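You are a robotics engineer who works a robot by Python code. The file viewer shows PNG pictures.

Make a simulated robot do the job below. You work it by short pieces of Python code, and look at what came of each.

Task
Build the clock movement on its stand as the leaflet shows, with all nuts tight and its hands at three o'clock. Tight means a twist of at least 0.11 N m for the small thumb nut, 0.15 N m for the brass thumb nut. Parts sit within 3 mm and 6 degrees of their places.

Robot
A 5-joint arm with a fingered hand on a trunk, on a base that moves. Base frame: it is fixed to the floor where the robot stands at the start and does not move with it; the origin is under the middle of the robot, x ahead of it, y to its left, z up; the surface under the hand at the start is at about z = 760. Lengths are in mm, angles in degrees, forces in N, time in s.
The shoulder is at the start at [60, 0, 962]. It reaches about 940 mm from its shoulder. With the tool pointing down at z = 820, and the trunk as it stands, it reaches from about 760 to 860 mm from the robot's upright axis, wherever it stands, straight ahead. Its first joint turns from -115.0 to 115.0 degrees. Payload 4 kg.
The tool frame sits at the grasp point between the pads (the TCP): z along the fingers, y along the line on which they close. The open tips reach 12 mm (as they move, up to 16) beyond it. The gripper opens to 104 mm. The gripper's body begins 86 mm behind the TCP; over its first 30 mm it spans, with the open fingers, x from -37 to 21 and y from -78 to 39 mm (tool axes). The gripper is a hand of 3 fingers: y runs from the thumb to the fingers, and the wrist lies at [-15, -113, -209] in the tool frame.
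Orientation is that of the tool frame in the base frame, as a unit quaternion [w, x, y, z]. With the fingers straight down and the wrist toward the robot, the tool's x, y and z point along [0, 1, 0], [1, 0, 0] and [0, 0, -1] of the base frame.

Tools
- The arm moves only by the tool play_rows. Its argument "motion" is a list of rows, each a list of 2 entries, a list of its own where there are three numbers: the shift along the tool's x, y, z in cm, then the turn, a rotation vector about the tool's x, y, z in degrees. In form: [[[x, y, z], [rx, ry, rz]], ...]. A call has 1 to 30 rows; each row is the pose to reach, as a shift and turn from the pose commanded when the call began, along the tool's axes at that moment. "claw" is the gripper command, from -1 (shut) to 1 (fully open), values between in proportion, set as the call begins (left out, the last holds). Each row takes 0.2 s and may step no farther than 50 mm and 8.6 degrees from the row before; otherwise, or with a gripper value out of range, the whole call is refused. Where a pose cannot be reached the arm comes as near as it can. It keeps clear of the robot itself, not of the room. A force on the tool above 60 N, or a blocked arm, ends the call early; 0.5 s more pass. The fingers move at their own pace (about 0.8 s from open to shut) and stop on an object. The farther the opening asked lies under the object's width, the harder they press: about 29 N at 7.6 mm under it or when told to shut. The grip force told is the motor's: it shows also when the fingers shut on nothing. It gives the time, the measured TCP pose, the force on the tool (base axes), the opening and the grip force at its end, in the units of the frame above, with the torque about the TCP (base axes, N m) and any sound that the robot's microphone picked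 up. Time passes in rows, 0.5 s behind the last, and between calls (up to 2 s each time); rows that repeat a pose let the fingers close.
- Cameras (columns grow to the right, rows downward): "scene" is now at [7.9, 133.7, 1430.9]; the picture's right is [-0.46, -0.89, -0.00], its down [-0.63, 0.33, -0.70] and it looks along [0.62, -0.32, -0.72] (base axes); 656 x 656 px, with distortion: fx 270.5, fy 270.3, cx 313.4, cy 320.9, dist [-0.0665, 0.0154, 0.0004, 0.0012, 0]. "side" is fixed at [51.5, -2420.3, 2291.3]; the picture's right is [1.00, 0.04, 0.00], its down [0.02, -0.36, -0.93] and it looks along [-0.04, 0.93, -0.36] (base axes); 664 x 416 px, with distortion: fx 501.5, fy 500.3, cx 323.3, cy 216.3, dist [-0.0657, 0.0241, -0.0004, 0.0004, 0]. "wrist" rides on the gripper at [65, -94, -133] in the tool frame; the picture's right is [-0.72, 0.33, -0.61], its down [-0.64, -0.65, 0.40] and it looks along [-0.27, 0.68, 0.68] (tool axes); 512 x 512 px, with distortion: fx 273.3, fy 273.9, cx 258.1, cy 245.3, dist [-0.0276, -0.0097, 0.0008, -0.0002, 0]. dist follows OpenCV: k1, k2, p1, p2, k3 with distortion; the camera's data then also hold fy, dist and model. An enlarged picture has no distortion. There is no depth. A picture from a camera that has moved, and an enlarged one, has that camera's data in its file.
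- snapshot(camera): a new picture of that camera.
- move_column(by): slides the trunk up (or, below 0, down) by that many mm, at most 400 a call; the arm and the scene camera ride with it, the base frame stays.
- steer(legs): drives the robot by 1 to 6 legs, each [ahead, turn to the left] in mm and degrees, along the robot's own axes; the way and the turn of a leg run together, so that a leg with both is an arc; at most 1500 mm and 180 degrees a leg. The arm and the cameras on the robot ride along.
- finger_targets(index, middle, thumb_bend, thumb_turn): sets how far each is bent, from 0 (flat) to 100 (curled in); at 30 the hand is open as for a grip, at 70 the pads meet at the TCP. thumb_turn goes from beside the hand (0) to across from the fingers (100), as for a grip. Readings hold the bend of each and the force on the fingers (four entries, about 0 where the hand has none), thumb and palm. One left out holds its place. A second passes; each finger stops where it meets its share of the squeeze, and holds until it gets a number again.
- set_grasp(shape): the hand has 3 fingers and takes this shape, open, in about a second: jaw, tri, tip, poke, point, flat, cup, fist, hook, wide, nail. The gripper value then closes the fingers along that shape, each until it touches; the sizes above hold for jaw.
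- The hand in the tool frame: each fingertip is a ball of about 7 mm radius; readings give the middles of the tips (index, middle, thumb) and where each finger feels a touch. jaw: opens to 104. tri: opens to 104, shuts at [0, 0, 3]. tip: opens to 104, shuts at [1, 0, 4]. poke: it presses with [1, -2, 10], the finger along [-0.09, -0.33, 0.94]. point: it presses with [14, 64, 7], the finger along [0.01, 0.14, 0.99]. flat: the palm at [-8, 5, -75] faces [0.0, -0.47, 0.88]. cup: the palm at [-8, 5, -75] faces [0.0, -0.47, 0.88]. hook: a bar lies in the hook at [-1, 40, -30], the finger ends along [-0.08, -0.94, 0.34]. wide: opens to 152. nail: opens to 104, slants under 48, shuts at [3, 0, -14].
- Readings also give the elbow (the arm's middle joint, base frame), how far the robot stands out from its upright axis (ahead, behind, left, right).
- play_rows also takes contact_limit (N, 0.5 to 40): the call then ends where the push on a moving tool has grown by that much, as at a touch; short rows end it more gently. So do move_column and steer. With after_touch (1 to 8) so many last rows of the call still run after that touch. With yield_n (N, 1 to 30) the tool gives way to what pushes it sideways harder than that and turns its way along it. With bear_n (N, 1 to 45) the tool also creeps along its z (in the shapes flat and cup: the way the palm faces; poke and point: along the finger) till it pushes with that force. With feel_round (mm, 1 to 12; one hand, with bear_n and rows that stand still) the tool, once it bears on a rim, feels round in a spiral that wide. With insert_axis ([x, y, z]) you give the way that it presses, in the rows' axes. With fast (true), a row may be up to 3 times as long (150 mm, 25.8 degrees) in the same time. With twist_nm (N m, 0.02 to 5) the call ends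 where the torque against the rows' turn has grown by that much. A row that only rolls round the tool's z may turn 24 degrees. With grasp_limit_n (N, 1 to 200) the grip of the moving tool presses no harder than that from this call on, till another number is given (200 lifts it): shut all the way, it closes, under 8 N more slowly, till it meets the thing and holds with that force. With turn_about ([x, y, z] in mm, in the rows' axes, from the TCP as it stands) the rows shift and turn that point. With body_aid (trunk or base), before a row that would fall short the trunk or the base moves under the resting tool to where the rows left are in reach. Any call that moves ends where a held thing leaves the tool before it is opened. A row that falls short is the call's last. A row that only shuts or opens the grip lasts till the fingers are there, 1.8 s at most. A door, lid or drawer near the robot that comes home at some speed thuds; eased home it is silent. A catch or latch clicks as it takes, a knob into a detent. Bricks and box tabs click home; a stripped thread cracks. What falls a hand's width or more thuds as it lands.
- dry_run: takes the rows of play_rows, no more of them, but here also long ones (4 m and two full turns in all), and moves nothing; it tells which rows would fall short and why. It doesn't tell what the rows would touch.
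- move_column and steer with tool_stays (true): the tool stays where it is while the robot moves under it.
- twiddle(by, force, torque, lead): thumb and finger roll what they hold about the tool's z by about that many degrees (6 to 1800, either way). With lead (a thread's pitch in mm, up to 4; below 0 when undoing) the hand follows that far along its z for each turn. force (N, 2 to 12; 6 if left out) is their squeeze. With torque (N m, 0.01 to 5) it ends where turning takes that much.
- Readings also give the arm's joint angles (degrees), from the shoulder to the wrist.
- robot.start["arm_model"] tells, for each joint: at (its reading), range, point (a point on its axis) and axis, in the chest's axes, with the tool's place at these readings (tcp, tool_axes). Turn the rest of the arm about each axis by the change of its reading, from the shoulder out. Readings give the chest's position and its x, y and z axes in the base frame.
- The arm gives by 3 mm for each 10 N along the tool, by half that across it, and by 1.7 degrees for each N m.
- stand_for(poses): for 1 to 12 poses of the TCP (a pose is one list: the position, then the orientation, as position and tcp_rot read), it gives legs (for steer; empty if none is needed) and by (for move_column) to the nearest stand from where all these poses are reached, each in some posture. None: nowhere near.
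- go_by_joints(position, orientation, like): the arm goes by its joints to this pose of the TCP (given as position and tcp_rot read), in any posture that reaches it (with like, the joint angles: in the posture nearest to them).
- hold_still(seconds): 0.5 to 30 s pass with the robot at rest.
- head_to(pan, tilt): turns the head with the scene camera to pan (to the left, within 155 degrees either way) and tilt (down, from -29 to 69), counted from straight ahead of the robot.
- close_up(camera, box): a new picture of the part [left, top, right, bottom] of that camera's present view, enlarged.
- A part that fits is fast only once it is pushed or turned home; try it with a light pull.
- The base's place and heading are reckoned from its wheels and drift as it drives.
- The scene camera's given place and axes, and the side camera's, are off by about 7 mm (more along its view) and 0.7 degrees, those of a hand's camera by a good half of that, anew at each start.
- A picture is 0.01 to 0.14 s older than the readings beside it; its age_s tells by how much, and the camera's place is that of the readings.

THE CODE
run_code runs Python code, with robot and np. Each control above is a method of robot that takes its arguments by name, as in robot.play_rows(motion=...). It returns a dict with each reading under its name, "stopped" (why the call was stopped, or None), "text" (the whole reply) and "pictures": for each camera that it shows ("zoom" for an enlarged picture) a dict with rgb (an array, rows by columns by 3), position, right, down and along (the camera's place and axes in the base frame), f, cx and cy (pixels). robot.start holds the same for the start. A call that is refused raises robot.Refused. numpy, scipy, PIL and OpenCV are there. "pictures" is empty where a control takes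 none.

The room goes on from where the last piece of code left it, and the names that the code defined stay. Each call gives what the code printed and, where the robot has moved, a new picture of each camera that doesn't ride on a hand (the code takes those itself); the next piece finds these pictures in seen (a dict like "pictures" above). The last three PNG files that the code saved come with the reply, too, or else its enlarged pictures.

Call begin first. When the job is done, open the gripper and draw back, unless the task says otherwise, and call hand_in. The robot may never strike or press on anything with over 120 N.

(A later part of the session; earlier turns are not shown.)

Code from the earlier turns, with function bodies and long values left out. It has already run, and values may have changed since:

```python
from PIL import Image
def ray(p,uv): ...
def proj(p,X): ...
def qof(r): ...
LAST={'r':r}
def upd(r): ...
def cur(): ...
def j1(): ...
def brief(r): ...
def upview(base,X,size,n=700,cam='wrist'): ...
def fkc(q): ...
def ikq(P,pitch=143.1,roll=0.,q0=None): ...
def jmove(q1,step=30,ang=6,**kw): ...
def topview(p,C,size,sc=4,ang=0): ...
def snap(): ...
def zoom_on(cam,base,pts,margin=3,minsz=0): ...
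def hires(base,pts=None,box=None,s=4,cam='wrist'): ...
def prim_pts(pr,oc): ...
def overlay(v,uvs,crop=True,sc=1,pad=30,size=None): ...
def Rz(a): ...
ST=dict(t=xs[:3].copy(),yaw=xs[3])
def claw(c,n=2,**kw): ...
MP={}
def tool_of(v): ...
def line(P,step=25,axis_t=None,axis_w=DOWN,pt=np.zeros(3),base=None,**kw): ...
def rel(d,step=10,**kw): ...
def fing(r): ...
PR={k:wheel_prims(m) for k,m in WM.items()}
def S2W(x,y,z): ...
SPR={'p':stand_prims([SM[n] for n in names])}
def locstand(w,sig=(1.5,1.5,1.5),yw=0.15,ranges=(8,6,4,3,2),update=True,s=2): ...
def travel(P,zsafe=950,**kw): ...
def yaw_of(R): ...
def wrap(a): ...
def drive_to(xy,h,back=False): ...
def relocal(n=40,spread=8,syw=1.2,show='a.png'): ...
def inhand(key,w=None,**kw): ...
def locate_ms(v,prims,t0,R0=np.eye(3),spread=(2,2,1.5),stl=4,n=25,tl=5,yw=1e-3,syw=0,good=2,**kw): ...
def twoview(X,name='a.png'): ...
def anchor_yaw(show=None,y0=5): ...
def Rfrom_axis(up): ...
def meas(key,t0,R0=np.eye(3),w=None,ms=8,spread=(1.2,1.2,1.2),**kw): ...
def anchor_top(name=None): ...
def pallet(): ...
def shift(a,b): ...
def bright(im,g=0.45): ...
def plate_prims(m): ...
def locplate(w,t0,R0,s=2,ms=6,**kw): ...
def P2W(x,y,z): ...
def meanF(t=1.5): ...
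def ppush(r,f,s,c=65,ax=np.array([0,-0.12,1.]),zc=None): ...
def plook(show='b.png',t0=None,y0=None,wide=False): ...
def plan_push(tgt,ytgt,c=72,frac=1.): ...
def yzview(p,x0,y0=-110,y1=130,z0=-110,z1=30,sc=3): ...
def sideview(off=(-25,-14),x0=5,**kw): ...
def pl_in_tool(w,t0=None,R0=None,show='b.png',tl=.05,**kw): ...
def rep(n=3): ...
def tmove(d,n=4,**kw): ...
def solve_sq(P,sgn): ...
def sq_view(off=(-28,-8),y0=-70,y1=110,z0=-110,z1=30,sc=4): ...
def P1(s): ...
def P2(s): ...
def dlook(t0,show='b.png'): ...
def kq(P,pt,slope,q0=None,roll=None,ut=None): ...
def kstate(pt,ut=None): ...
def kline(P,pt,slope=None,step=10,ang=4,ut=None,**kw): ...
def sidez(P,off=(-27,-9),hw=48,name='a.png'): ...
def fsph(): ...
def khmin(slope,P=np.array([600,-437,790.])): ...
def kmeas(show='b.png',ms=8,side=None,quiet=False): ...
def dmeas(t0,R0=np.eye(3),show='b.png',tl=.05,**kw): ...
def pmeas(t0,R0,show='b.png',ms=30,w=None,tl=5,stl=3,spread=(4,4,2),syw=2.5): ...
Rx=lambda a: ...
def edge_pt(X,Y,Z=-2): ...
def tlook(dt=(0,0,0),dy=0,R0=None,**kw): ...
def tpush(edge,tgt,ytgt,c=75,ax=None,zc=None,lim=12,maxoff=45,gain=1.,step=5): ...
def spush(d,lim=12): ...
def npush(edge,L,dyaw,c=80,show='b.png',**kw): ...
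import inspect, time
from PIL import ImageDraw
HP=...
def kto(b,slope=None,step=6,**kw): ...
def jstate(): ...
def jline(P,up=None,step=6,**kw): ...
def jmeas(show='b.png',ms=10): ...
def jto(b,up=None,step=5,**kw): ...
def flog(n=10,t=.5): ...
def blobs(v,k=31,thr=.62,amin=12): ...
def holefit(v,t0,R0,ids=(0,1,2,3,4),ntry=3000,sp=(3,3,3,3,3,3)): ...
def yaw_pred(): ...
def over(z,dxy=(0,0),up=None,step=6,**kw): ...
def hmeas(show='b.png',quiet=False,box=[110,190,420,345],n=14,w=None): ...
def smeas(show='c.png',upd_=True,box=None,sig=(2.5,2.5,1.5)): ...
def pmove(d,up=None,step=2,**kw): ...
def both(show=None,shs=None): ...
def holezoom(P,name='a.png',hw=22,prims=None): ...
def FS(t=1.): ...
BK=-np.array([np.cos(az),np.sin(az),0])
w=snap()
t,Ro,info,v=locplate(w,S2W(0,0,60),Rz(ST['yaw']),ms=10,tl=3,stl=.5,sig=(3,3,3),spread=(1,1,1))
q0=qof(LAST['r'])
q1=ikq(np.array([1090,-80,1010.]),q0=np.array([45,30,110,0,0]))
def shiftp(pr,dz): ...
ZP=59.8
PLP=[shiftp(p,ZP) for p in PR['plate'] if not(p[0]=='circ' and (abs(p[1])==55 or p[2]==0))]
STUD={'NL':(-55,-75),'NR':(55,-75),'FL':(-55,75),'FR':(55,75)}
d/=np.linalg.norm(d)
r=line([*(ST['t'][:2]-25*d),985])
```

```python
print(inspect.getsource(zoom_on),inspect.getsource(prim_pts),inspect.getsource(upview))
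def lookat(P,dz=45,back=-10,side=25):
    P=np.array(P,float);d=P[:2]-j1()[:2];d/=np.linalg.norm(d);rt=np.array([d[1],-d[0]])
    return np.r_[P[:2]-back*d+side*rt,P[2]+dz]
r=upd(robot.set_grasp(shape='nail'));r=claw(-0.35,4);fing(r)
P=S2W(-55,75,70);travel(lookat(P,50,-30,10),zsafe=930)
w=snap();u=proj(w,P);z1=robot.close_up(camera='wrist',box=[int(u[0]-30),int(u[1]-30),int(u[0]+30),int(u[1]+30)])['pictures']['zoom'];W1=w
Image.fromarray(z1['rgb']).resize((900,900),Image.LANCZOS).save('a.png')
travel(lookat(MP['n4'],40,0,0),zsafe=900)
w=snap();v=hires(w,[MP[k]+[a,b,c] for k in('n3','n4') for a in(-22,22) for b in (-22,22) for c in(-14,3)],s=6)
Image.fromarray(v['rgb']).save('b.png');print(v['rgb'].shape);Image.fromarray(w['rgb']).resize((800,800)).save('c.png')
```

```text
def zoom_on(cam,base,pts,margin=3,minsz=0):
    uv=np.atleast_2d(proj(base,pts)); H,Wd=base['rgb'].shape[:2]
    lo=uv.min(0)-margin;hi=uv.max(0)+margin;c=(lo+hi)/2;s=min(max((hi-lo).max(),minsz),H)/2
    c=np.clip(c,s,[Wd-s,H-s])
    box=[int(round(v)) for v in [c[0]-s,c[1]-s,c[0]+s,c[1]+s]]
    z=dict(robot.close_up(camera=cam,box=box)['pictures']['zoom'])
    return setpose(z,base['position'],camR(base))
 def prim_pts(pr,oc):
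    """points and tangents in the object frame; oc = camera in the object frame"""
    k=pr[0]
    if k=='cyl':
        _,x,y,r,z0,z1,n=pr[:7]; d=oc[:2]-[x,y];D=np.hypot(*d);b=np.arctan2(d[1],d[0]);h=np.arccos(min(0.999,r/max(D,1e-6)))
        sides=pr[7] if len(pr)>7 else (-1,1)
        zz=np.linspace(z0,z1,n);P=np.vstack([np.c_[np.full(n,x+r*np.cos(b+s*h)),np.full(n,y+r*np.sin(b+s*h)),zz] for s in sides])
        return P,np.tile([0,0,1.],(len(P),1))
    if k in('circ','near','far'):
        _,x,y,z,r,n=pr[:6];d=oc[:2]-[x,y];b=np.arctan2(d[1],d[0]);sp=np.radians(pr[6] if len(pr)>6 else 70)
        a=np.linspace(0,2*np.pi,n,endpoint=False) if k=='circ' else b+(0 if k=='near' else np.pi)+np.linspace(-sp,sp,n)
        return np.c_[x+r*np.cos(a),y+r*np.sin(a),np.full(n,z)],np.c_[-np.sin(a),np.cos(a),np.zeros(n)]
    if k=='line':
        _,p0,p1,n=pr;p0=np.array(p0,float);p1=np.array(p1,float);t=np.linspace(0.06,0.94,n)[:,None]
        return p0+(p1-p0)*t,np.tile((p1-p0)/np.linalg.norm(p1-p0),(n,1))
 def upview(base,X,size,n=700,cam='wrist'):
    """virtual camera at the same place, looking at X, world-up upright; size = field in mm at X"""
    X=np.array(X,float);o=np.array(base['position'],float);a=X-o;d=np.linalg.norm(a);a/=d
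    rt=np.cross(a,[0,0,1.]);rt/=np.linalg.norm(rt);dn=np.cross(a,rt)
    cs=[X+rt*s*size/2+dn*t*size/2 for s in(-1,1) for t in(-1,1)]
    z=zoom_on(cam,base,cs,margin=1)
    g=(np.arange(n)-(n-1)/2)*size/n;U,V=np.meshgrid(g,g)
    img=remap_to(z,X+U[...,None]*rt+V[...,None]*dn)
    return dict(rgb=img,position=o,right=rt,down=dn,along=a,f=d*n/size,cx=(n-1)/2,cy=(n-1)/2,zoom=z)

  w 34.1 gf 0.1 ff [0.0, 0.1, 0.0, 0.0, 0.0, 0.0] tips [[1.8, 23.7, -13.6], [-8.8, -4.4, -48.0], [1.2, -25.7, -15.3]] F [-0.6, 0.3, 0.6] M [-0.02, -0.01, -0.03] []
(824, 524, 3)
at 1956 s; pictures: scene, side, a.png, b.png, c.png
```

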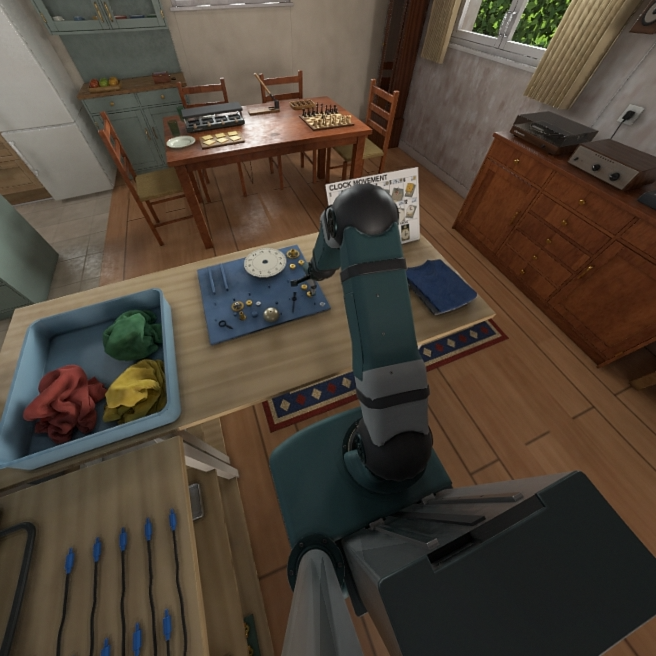

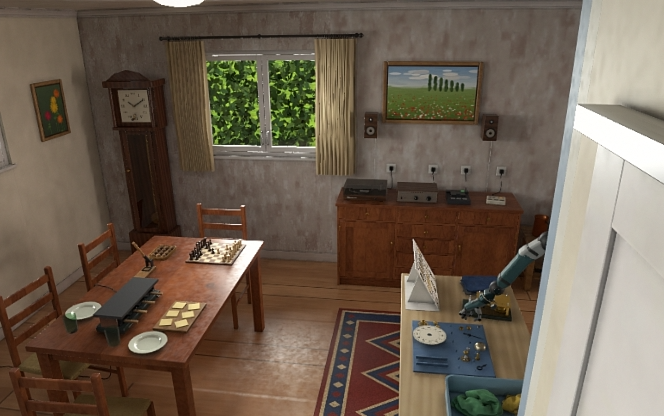

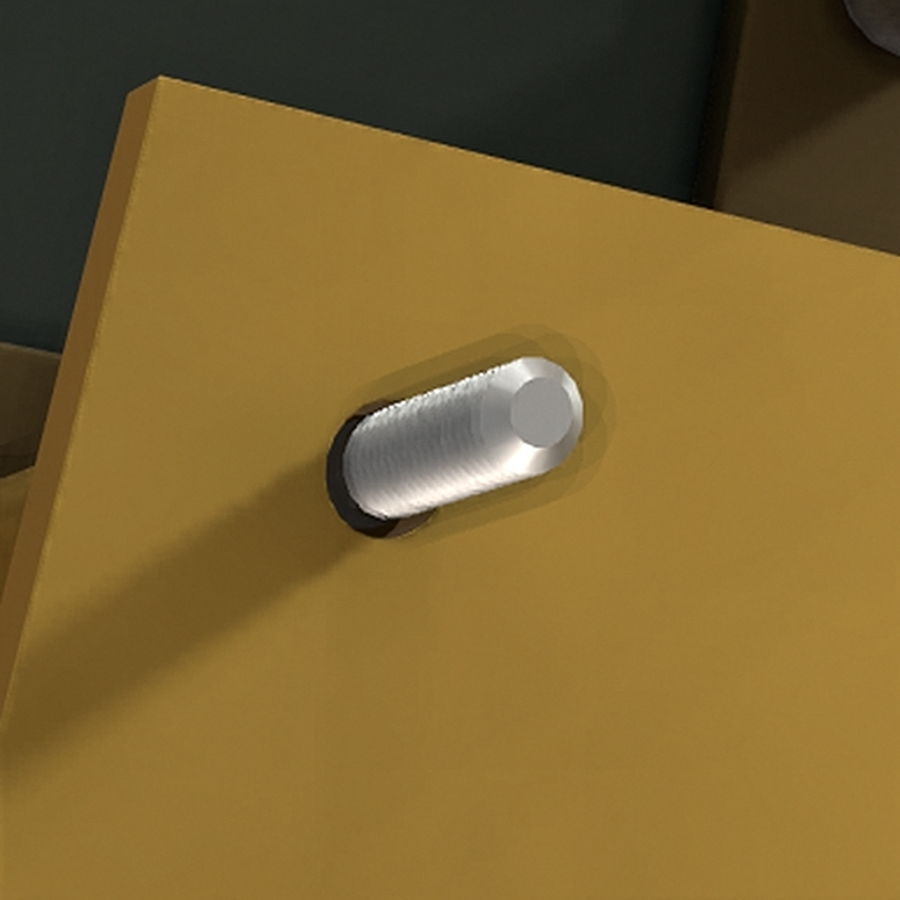

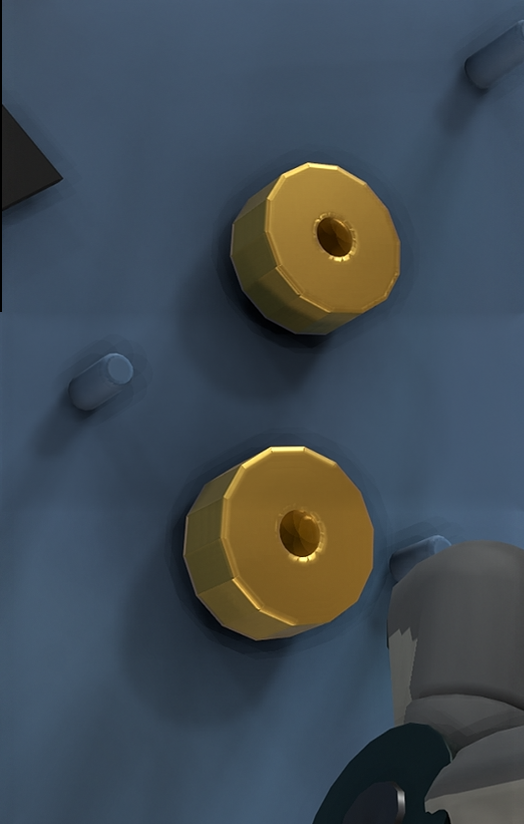

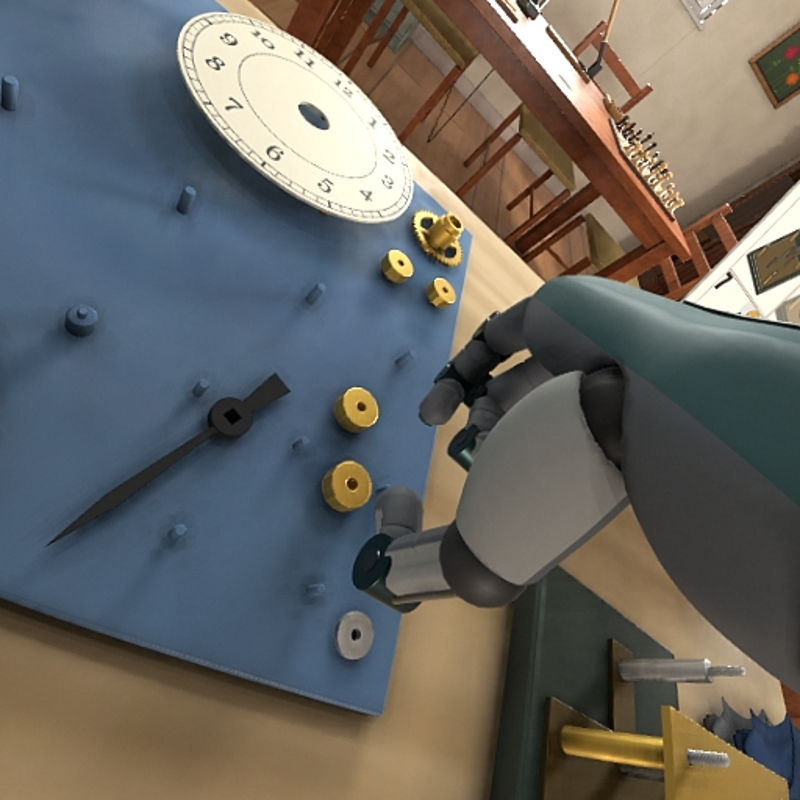

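```python
p,R=tool_of(w)
def tp(w,uv,xx):
    p,R=tool_of(w);o,d=ray(w,np.array(uv,float));o=R.T@(o-p);d=R.T@d;return (o+d*(xx-o[0])/d[0]).round(1)
print('thumb IP',tp(w,np.array([372,563])*.64,10),'index DIP',tp(w,np.array([447,385])*.64,10),'PIP',tp(w,np.array([487,328])*.64,12),'mid',tp(w,np.array([462,447])*.64,-2))
def nutprims(r=10.6,h=12,rh=2.6): return [('circ',0,0,0,r-.3,24),('circ',0,0,0,rh,10),('cyl',0,0,r,-h+1.5,-1.5,4),('near',0,0,-h,r-.3,9,65)]
for k in('n3','n4'):
    for h in (9,10,11,12,13,14):
      for r_ in (10,10.6,11):
        t,Ro,info=locate_ms(v,nutprims(r_,h),MP[k],n=5,stl=0,tl=.05,spread=(1.5,1.5,1),sig=(4,4,2))
        if info['score']>.6: print(k,h,r_,t.round(1),info['score'],info['inl'],info['med'])
```

```text
thumb IP [ 10.  -49.5 -23.6] index DIP [ 10.   22.9 -27.2] PIP [ 12.   44.6 -44.2] mid [ -2.   -0.8 -31.4]
at 1956 s; pictures: none, as the robot has not moved
```

```python
for k,uv in(('n3',(334,237)),('n4',(301,533))):
    o,d=ray(v,np.array(uv,float));t0=o+d*(780-o[2])/d[2];print(k,t0.round(1),MP[k].round(1))
    res=[]
    for h in (9,10,11,12,13,14):
      for r_ in (9.5,10,10.5,11):
        t,Ro,info=locate_ms(v,nutprims(r_,h),t0,n=3,stl=0,tl=.05,spread=(.5,.5,.5),sig=(4,4,1),ranges=(10,7,5,3))
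        res.append((info['score'],h,r_,t.round(1),info['inl'],info['med'],info['uv']))
    res.sort(key=lambda a:-a[0]);print([x[:6] for x in res[:5]])
Image.fromarray(overlay(v,res[0][6],size=600)).save('b.png')
C=np.array([790,-190,767.5]);vv=hires(w,[C+[a,b,0] for a in(-90,90) for b in(-90,70)],s=2)
im,f=topview(vv,C,200,sc=4.5);im=Image.fromarray(im.astype(np.uint8));d=ImageDraw.Draw(im)
for x in range(700,891,20):
    yy=(x-C[0])*4.5+449.5;d.line([(0,yy),(900,yy)],fill=(255,80,80));d.text((2,yy-11),str(x),fill='yellow')
for y in range(-280,-90,20):
    xx=(y-C[1])*4.5+449.5;d.line([(xx,0),(xx,900)],fill=(255,80,80));d.text((xx+2,2),str(y),fill='yellow')
im.save('a.png')
```

```text
n3 [ 763.9 -195.3  780. ] [ 764.1 -195.3  780.3]
[(0.58, 9, 11, array([ 764. , -195.4,  780.2]), 0.65, 0.79), (0.55, 10, 11, array([ 761.7, -194.3,  777.8]), 0.57, 0.7), (0.46, 10, 10.5, array([ 764. , -195.2,  780.2]), 0.49, 0.77), (0.45, 9, 10.5, array([ 766.3, -196.9,  783.1]), 0.45, 1.46), (0.4, 11, 11, array([ 764.8, -195.8,  781. ]), 0.45, 0.94)]
n4 [ 803.8 -185.8  780. ] [ 804.2 -185.6  779.7]
[(0.59, 9, 11, array([ 803.9, -186.1,  780.2]), 0.67, 0.64), (0.49, 9, 10.5, array([ 805.8, -187.6,  783.3]), 0.53, 0.81), (0.48, 10, 11, array([ 804. , -186.3,  780.4]), 0.51, 0.65), (0.47, 12, 11, array([ 804.1, -186.3,  780.5]), 0.53, 0.64), (0.45, 13, 11, array([ 804. , -186.2,  780.4]), 0.49, 0.67)]
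at 1956 s; pictures: b.png, a.png
```

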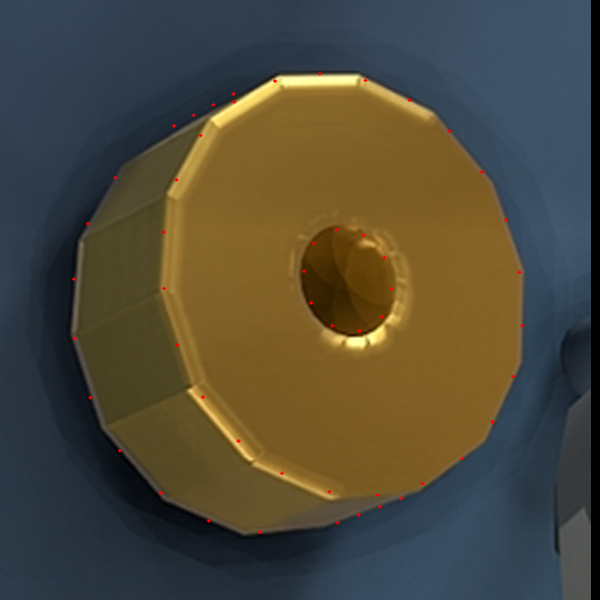

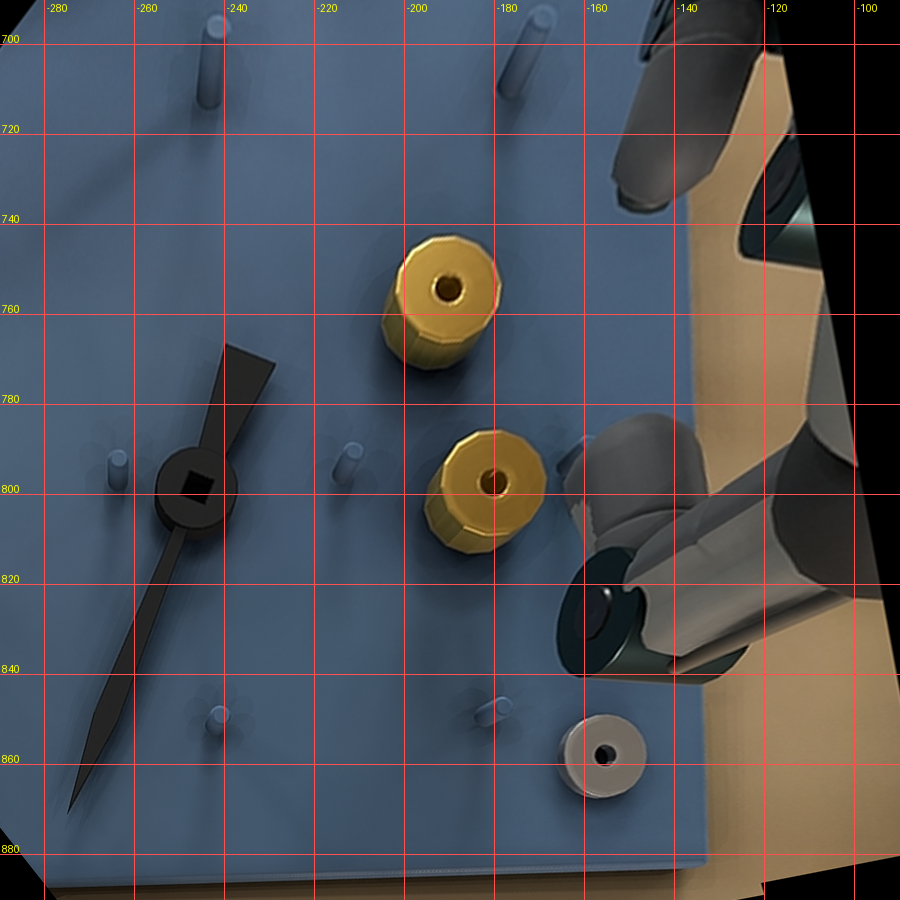

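```python
NH=10.
NUTP=[('far',0,0,-.3,10.75,16,85),('near',0,0,-.2,10.6,12,75),('circ',0,0,0,2.6,10),('cyl',0,0,10.85,-NH+1.5,-1.5,3),('near',0,0,-NH+.3,10.8,9,65)]
def nutfit(t0,R0=np.eye(3),prims=None,w=None,free=False,show='b.png',n=12,sz=1.,spread=(2,2,.5),rad=17):
    w=snap() if w is None else w;prims=NUTP if prims is None else prims;t0=np.array(t0,float)
    v=hires(w,[t0+[a,b,c] for a in(-rad,rad) for b in(-rad,rad) for c in(-12,3)],s=5)
    t,Ro,info=locate_ms(v,prims,t0,R0,n=n,stl=3 if free else 0,tl=6 if free else .05,spread=spread,sig=(4,4,sz),ranges=(12,8,6,4,3))
    if show: Image.fromarray(overlay(v,info['uv'],size=600,pad=70)).save(show)
    return t,Ro,info,v
NP=np.array([1.5,-1,-14.5])
ZM=768.
P=MP['n5'].copy();P[2]=ZM+NH
travel([P[0],P[1],P[2]+45],zsafe=860)
r=line([P[0],P[1],P[2]+25],pt=NP,step=10);fing(r)
t,Ro,info,v=nutfit(P,n=25,spread=(3,3,.5),sz=2);print(t,t-P,info['score'],info['inl'],info['med'])
w=snap();Image.fromarray(w['rgb']).resize((800,800)).save('c.png')
```

```text
w 34.1 gf 0.1 ff [0.0, 0.0, 0.0, 0.0, 0.0, 0.0] tips [[1.8, 23.7, -13.6], [-8.8, -4.4, -48.0], [1.2, -25.7, -15.3]] F [-0.3, 0.2, 0.8] M [0.01, 0.0, 0.03] []
[ 770.56 -409.66  778.84] [-1.05  1.41  0.84] 0.57 0.62 0.38
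at 1961 s; pictures: scene, side, b.png, c.png
```

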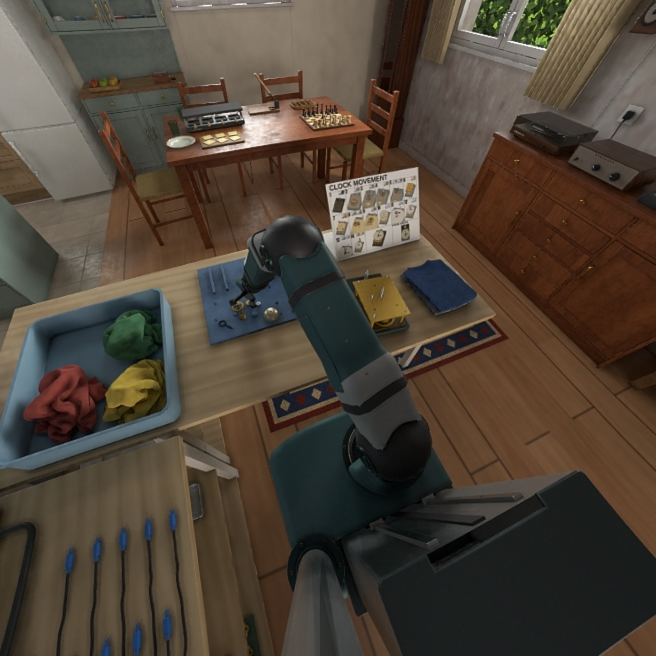

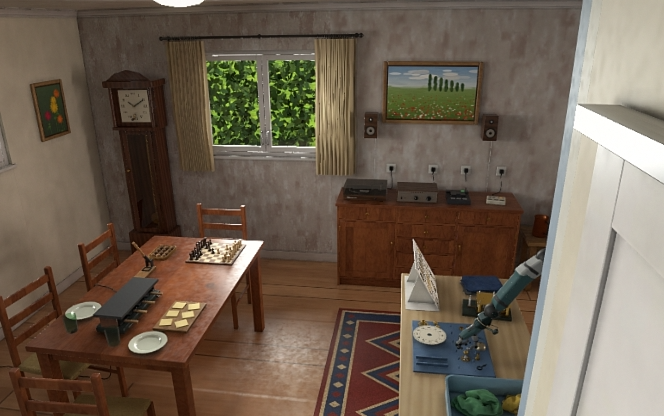

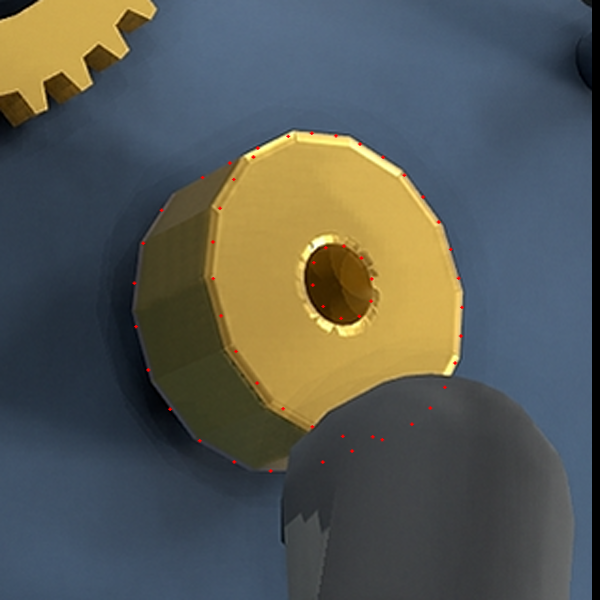

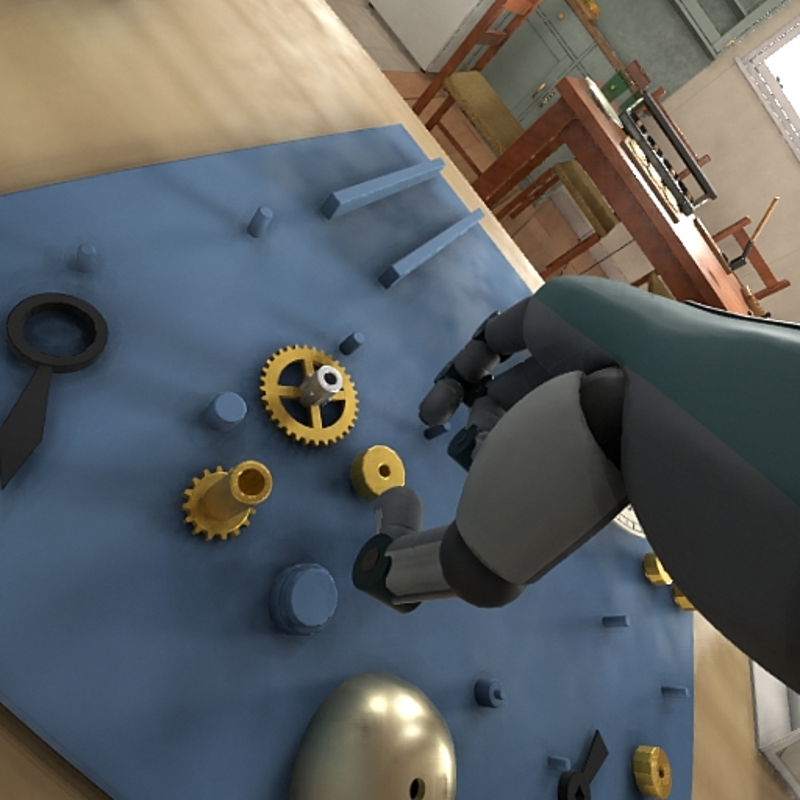

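```python
MP['n5']=t.copy()
def tmap(w,C,size=160,name='a.png',s=3,grid=20):
    C=np.array(C,float);sc=900/size;vv=hires(w,[C+[a,b,0] for a in(-size/2,size/2) for b in(-size/2,size/2)],s=s)
    im,f=topview(vv,C,size,sc=sc);im=Image.fromarray(im.astype(np.uint8));d=ImageDraw.Draw(im)
    for x in range(int(C[0]-size/2)//grid*grid,int(C[0]+size/2)+1,grid):
        yy=(x-C[0])*sc+449.5;d.line([(0,yy),(900,yy)],fill=(255,80,80));d.text((2,yy-11),str(x),fill='yellow')
    for y in range(int(C[1]-size/2)//grid*grid,int(C[1]+size/2)+1,grid):
        xx=(y-C[1])*sc+449.5;d.line([(xx,0),(xx,900)],fill=(255,80,80));d.text((xx+2,2),str(y),fill='yellow')
    im.save(name)
tmap(w,[790,-410,ZM]);print(w['position'],cur())
v2=hires(w,box=[200,240,330,410],s=5);Image.fromarray(v2['rgb']).save('b.png')
```

```text
[ 878.2  -452.74  918.03] (array([ 770.7, -407.9,  790.5]), array([[ 0.22, -0.97,  0.  ],
       [-0.97, -0.22, -0.  ],
       [ 0.  , -0.  , -1.  ]]))
at 1961 s; pictures: a.png, b.png
```

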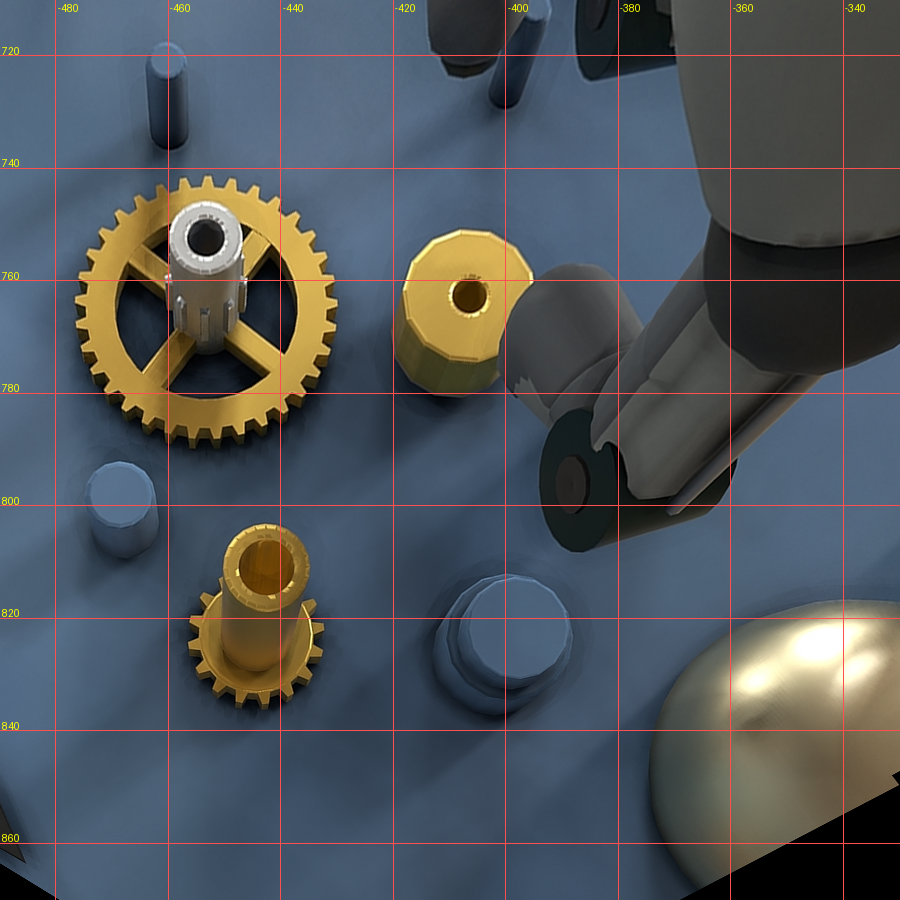

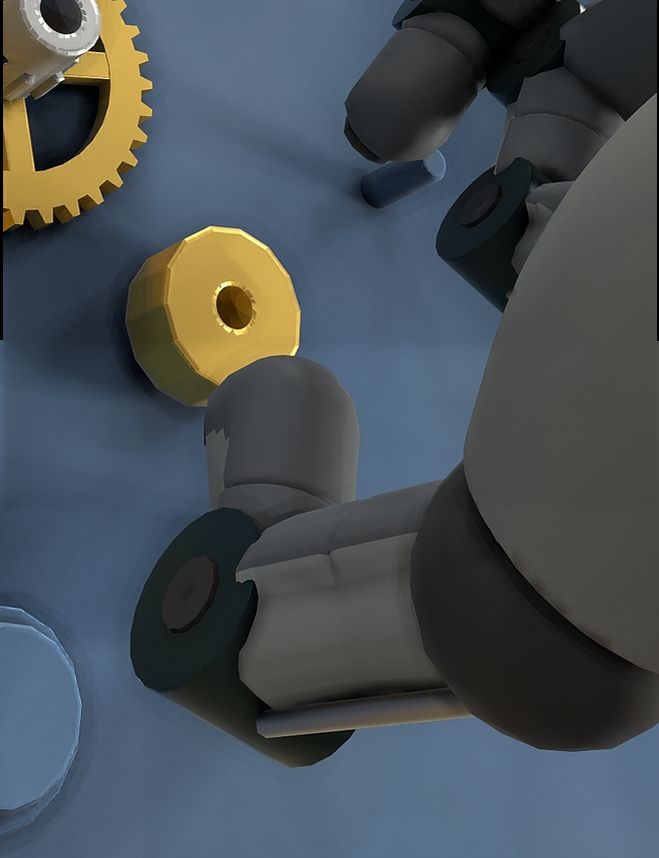

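```python
def hover(k,dz=25,prims=None,h=None,zsafe=860,show='b.png'):
    P=MP[k].copy();P[2]=ZM+(NH if h is None else h)
    travel([P[0],P[1],P[2]+dz+25],zsafe=zsafe)
    r=line([P[0],P[1],P[2]+dz],pt=NP,step=10)
    t,Ro,info,v=nutfit(P,prims=prims,n=25,spread=(3,3,.5),sz=2,show=show);print(k,t.round(1),(t-P).round(1),info['score'],info['inl'],info['med'])
    return t
t=hover('n2')
w=snap();tmap(w,[640,-180,ZM]);Image.fromarray(w['rgb']).resize((800,800)).save('c.png')
```

```text
n2 [ 628.2 -163.3  778.8] [-2.9  1.1  0.8] 0.53 0.64 0.56
at 1966 s; pictures: scene, side, b.png, a.png, c.png
```

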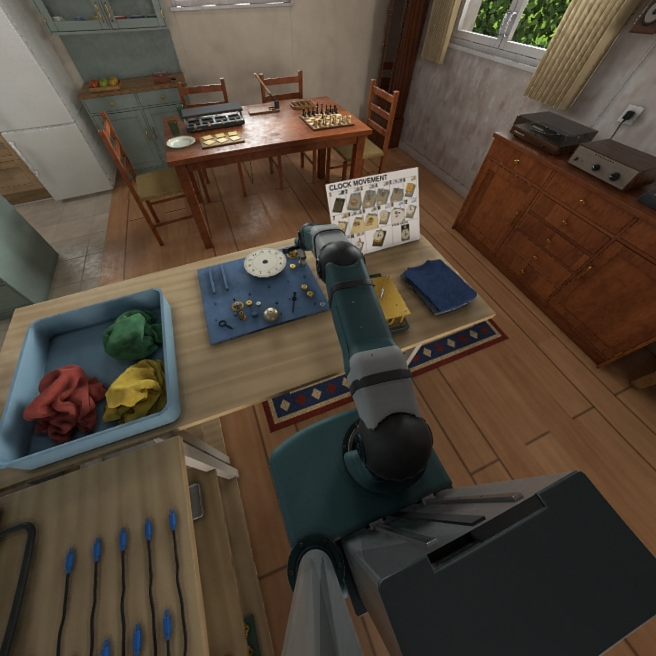

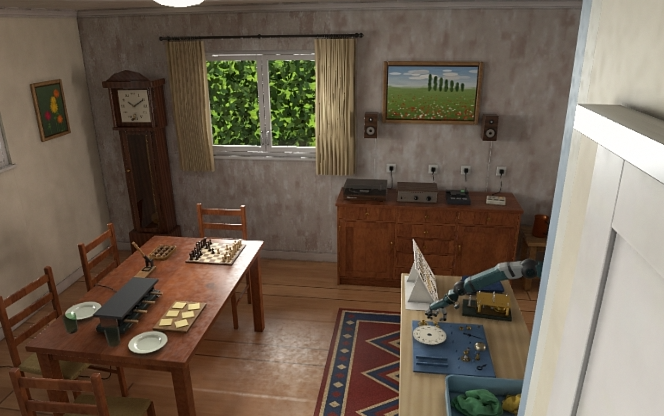

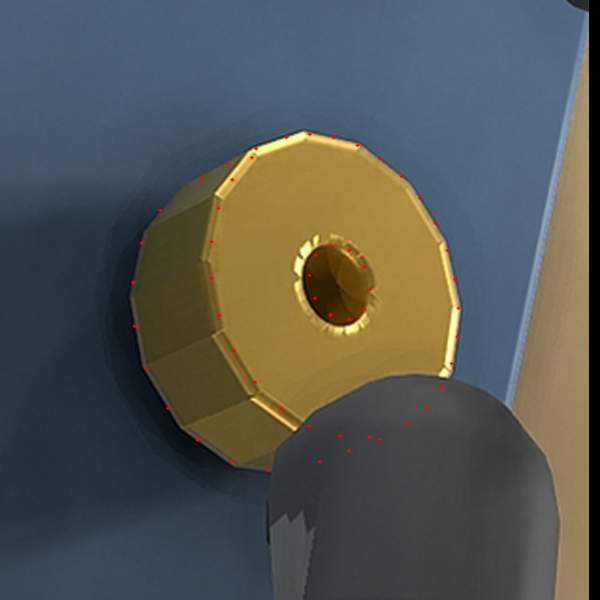

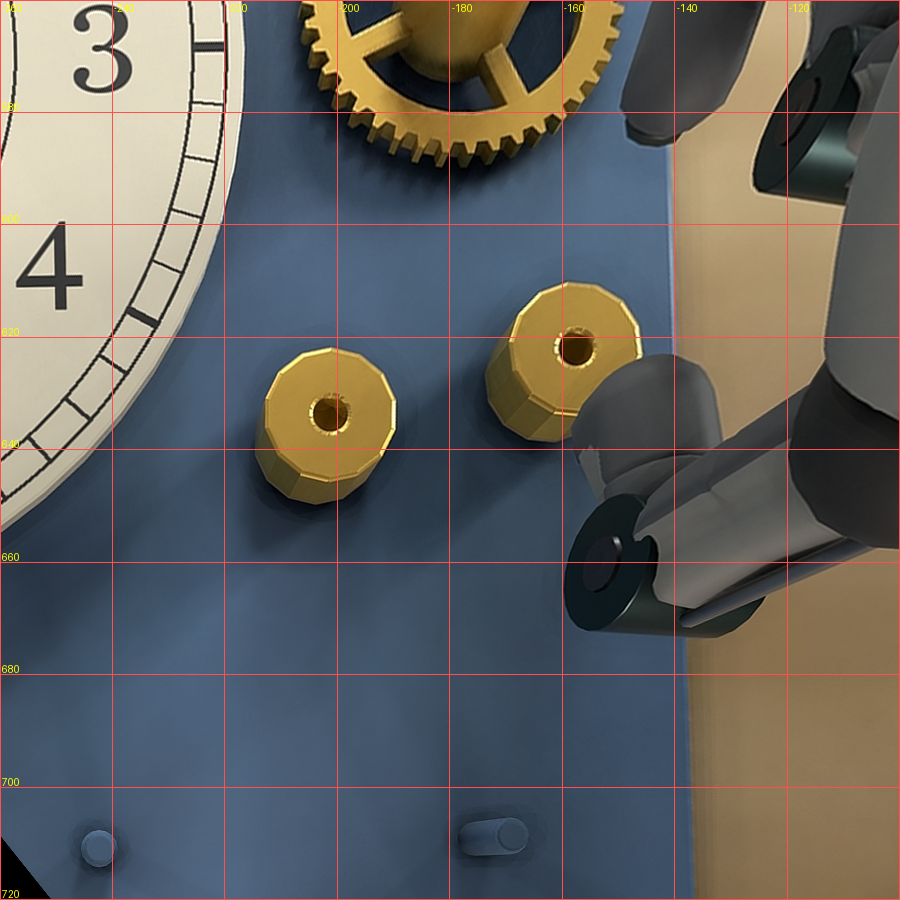

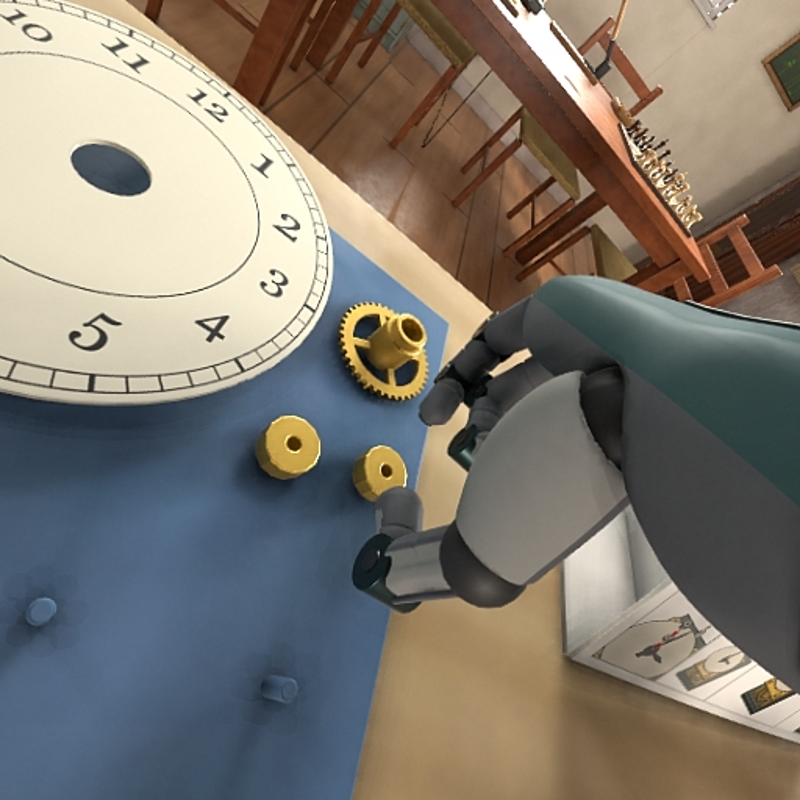

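```python
NP=np.array([2,-1,-14.5])
def pickn(t,prims=None,F=6,h=NH,rise=.6):
    r=line([t[0],t[1],t[2]+9],pt=NP,step=6,contact_limit=3)
    t2,Ro,info,v=nutfit(t,prims=prims,n=10,spread=(1,1,.3),sz=.7,show=None);p,R=tool_of(v);e=t2-(p+R@NP);print('offset',e.round(1),info['score'])
    if info['score']<.35: e=np.zeros(3)
    p,R=cur();P=p+R@NP+[e[0],e[1],0]
    r=line([P[0],P[1],t[2]+5],pt=NP,step=3,contact_limit=3)
    r=line([P[0],P[1],ZM+2],pt=NP,step=1.2,contact_limit=2);p,R=cur();print('touch at NP z %.1f'%(p+R@NP)[2],end='');fing(r)
    if rise: r=rel([0,0,rise])
    r=claw(-1,5,grasp_limit_n=F);fing(r)
    return t2
t2=pickn(t)
r=rel([0,0,16],step=4);fing(r)
def nuthand(prims=None,show='b.png',tt=None,sz=2):
    w=snap();p,R=tool_of(w);T=np.array(LAST['r']['fingertips']);c=(T[0]+T[2])/2+[0,0,-3.5] if tt is None else tt
    t,Ro,info,v=nutfit(p+R@c,w=w,prims=prims,free=True,n=25,sz=sz,spread=(1.5,1.5,1),show=show)
    HN.update(tt=R.T@(t-p),ax=R.T@Ro[:,2],t=t,R=Ro)
    print('nut in tool',HN['tt'].round(1),'axis tilt',np.degrees(np.arcsin(HN['ax'][:2])).round(1),info['score'],info['med'],'tips',T[0],T[2])
HN={}
nuthand()
```

```text
offset [ 0.5  0.4 -8.7] 0.51
STOP: stopped in row 10: the force on the tool changed by as much as was asked; the commanded pose now lies on the row's line, as far along as the tool got
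touch at NP z 776.9  w 33.5 gf 0.1 ff [2.1, 0.0, 0.0, 0.1, 0.0, 0.0] tips [[1.8, 23.7, -13.6], [-8.8, -4.4, -48.0], [1.8, -24.9, -14.5]] F [-0.5, -0.1, 2.0] M [-0.02, 0.08, -0.01] [('touch', [[5.2, 18.9, -6.0], None, None])]
  w 14.8 gf 3.2 ff [5.5, 0.0, 0.0, 0.1, 5.2, 0.0] tips [[3.0, 11.3, -13.1], [-8.6, -4.1, -54.2], [2.9, -20.0, -15.2]] F [0.6, -0.2, 0.9] M [-0.02, 0.01, 0.03] [('touch', [[1.9, 8.3, -12.7], None, [1.9, -14.9, -14.9]])]
  w 16.1 gf 2.8 ff [3.2, 0.0, 0.0, 0.0, 3.3, 0.0] tips [[3.0, 11.3, -13.1], [-8.6, -4.1, -54.2], [1.2, -20.3, -15.5]] F [0.0, -1.3, -1.0] M [0.03, 0.04, -0.02] [('touch', [[1.6, 5.6, -13.5], None, [2.0, -15.1, -15.0]])]
nut in tool [  1.   -1.6 -14.6] axis tilt [-0.2  3.3] 0.51 0.44 tips [  3.   11.3 -13.1] [  1.2 -20.3 -15.5]
at 1974 s; pictures: scene, side, b.png
```

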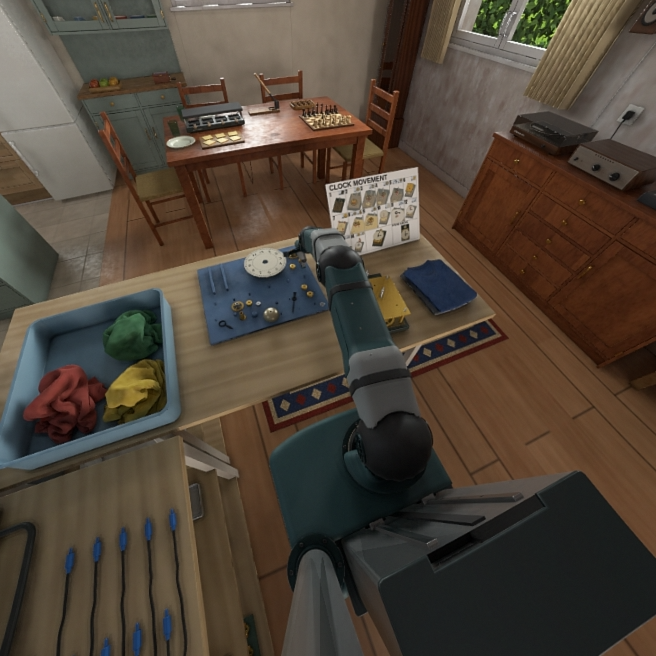

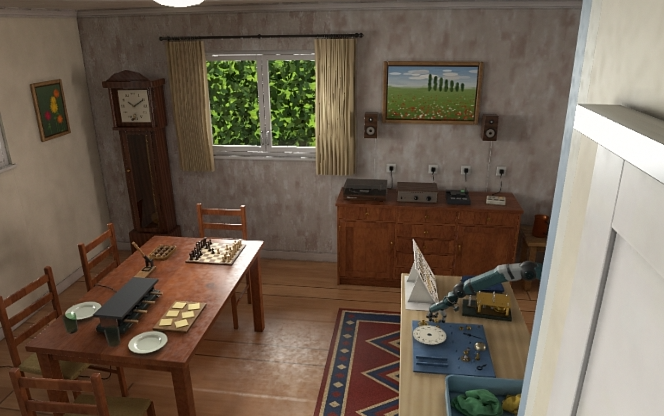

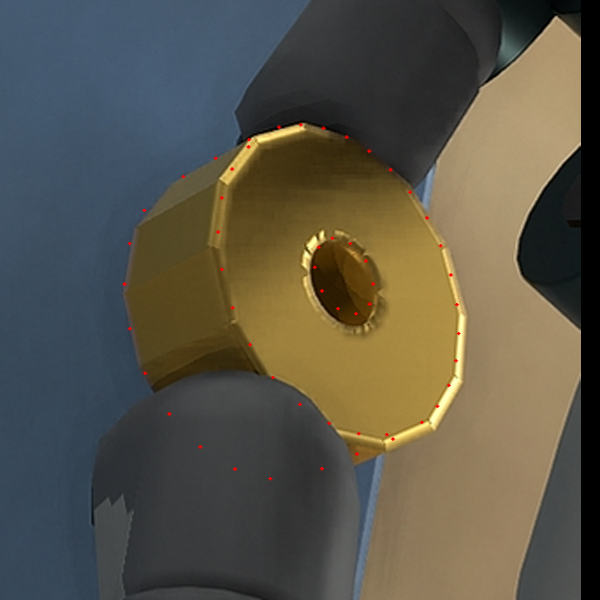

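```python
r=claw(-1,5,grasp_limit_n=9);fing(r);nuthand(show=None);flog(3,1);nuthand()
```

```text
w 13.9 gf 3.5 ff [4.9, 0.0, 0.0, 0.1, 5.2, 0.1] tips [[3.0, 11.3, -13.1], [-9.7, -4.3, -55.0], [2.2, -20.0, -13.8]] F [0.0, -0.1, -0.3] M [0.03, 0.01, 0.03] [('touch', [[1.1, 5.6, -12.9], None, [2.2, -14.4, -13.9]])]
nut in tool [  1.4  -2.6 -14.5] axis tilt [1.1 0.3] 0.48 0.45 tips [  3.   11.3 -13.1] [  2.2 -20.  -13.8]
1976.3 [3.0, 11.3, -13.1] [-9.7, -4.3, -55.0] [2.2, -20.0, -13.8] ff [4.8, 0.0, 5.2, 0.1] gf 3.5 F [-0.2, 0.7, -0.6] touch [[0.8, 6.2, -13.1], None, [2.1, -14.3, -13.4]]
1977.3 [3.0, 11.3, -13.1] [-9.7, -4.3, -55.0] [2.1, -19.9, -14.5] ff [4.5, 0.0, 5.0, 0.0] gf 4.0 F [0.0, -0.4, -0.3] touch [[0.9, 6.0, -12.2], None, [1.5, -13.7, -15.4]]
1978.3 [3.0, 11.3, -13.1] [-9.7, -4.3, -55.0] [2.1, -19.9, -14.5] ff [4.5, 0.0, 5.0, 0.0] gf 4.2 F [-0.2, 0.6, -0.3] touch [[1.1, 6.5, -12.9], None, [2.2, -14.1, -14.0]]
nut in tool [  1.2  -2.7 -15.5] axis tilt [0.6 3.4] 0.5 0.32 tips [  3.   11.3 -13.1] [  2.1 -19.9 -14.5]
at 1978 s; pictures: scene, side, b.png
```

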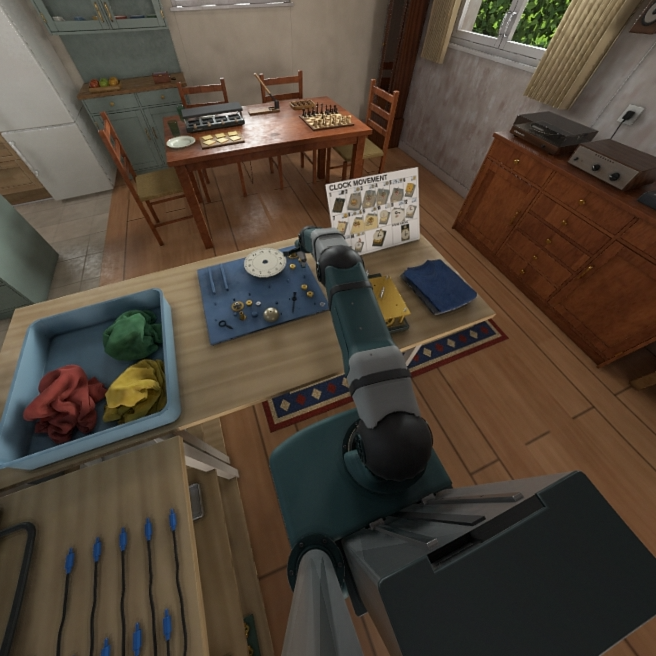

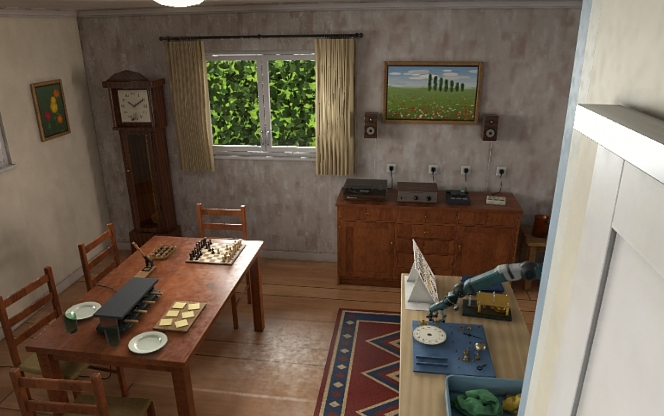

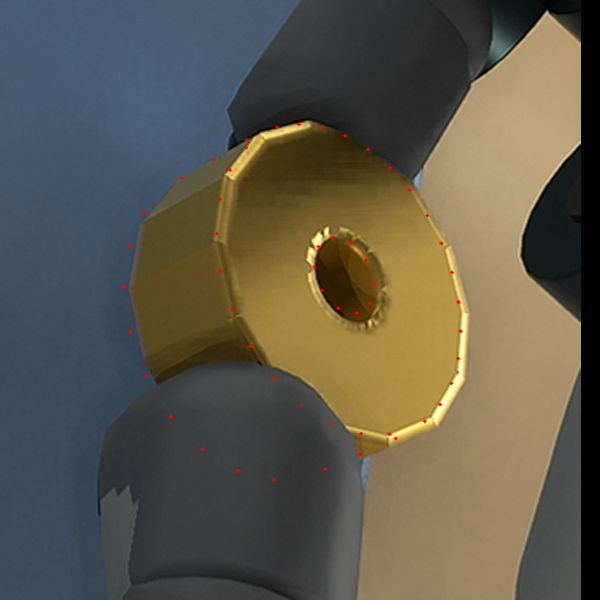

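```python
ZTOP=76.
def nutbot(): return HN['tt']+HN['ax']*(-NH)
def nline(P,level=True,step=10,**kw):
    ax=-HN['ax'] if level else None
    return line(P,axis_t=ax,pt=nutbot(),step=step,**kw)
p,R=cur();line([p[0],p[1],900],step=12)
S=S2W(-55,75,ZTOP)
line([S[0],S[1],905],pt=nutbot(),step=20);line(S+[0,0,22],pt=nutbot(),step=8);fing(LAST['r'])
def studprims(x,y,zt=None,r=2.45):
    zt=ZTOP if zt is None else zt
    return [('cyl',x,y,r,ZP+3,zt-2.5,10),('circ',x,y,zt,1.45,8),('far',x,y,zt-1,2.45,7,70),('near',x,y,ZP,2.9,5,60)]
def studfit(k,w=None,show='a.png',zt=None):
    w=snap() if w is None else w;x,y=STUD[k];sx,sy=np.sign(x),np.sign(y)
    pr=studprims(x,y,zt)+[('line',(70*sx,90*sy,ZP),(70*sx,50*sy,ZP),10),('line',(70*sx,90*sy,ZP),(30*sx,90*sy,ZP),10)]
    v=hires(w,[S2W(a,b,c) for a in(40*sx,72*sx) for b in(60*sy,92*sy) for c in(ZP,ZTOP)],s=4)
    t,Ro,info=locate_ms(v,pr,ST['t'],Rz(ST['yaw']),n=10,stl=0,tl=.03,yw=.1,spread=(1,1,.3),sig=(3,3,.8),ranges=(12,8,6,4,3))
    if show: Image.fromarray(overlay(v,info['uv'],size=700)).save(show)
    return t+Ro@[x,y,ZTOP if zt is None else zt],info,v
w=snap();t,Ro,info,v=locstand(w,yw=.3);print('stand',t-ST['t'],yaw_of(Ro)-ST['yaw'],info['inl']);ST.update(t=t,yaw=yaw_of(Ro))
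for zt in (74,75,76,77,78):
    S,info,v=studfit('FL',w,zt=zt,show='a.png' if zt==76 else None);print(zt,(S-S2W(-55,75,zt)).round(2),info['score'],info['inl'],info['med'])
nuthand();Image.fromarray(w['rgb']).resize((800,800)).save('c.png')
```

```text
w 15.0 gf 4.3 ff [4.6, 0.0, 0.0, 0.0, 5.0, 0.1] tips [[3.6, 10.3, -14.3], [-9.7, -4.3, -55.0], [2.8, -20.8, -14.0]] F [0.3, -0.1, -0.6] M [-0.02, -0.02, 0.01] [('touch', [[1.9, 6.0, -13.9], None, [1.2, -15.1, -15.3]])]
stand [-1.77  0.82 -0.79] 0.09485596190707213 0.41
74 [-0.23  0.62 -1.3 ] 0.64 0.67 0.35
75 [-0.1   0.47 -1.01] 0.6 0.6 0.3
76 [-0.23  0.64 -1.39] 0.73 0.78 0.31
77 [-0.15  0.53 -1.15] 0.57 0.6 0.28
78 [-0.15  0.53 -1.15] 0.58 0.6 0.19
nut in tool [  3.5  -6.7 -19.1] axis tilt [-1.6 -0.4] 0.48 0.63 tips [  3.6  10.3 -14.3] [  2.8 -20.8 -14. ]
at 1985 s; pictures: scene, side, a.png, b.png, c.png
```

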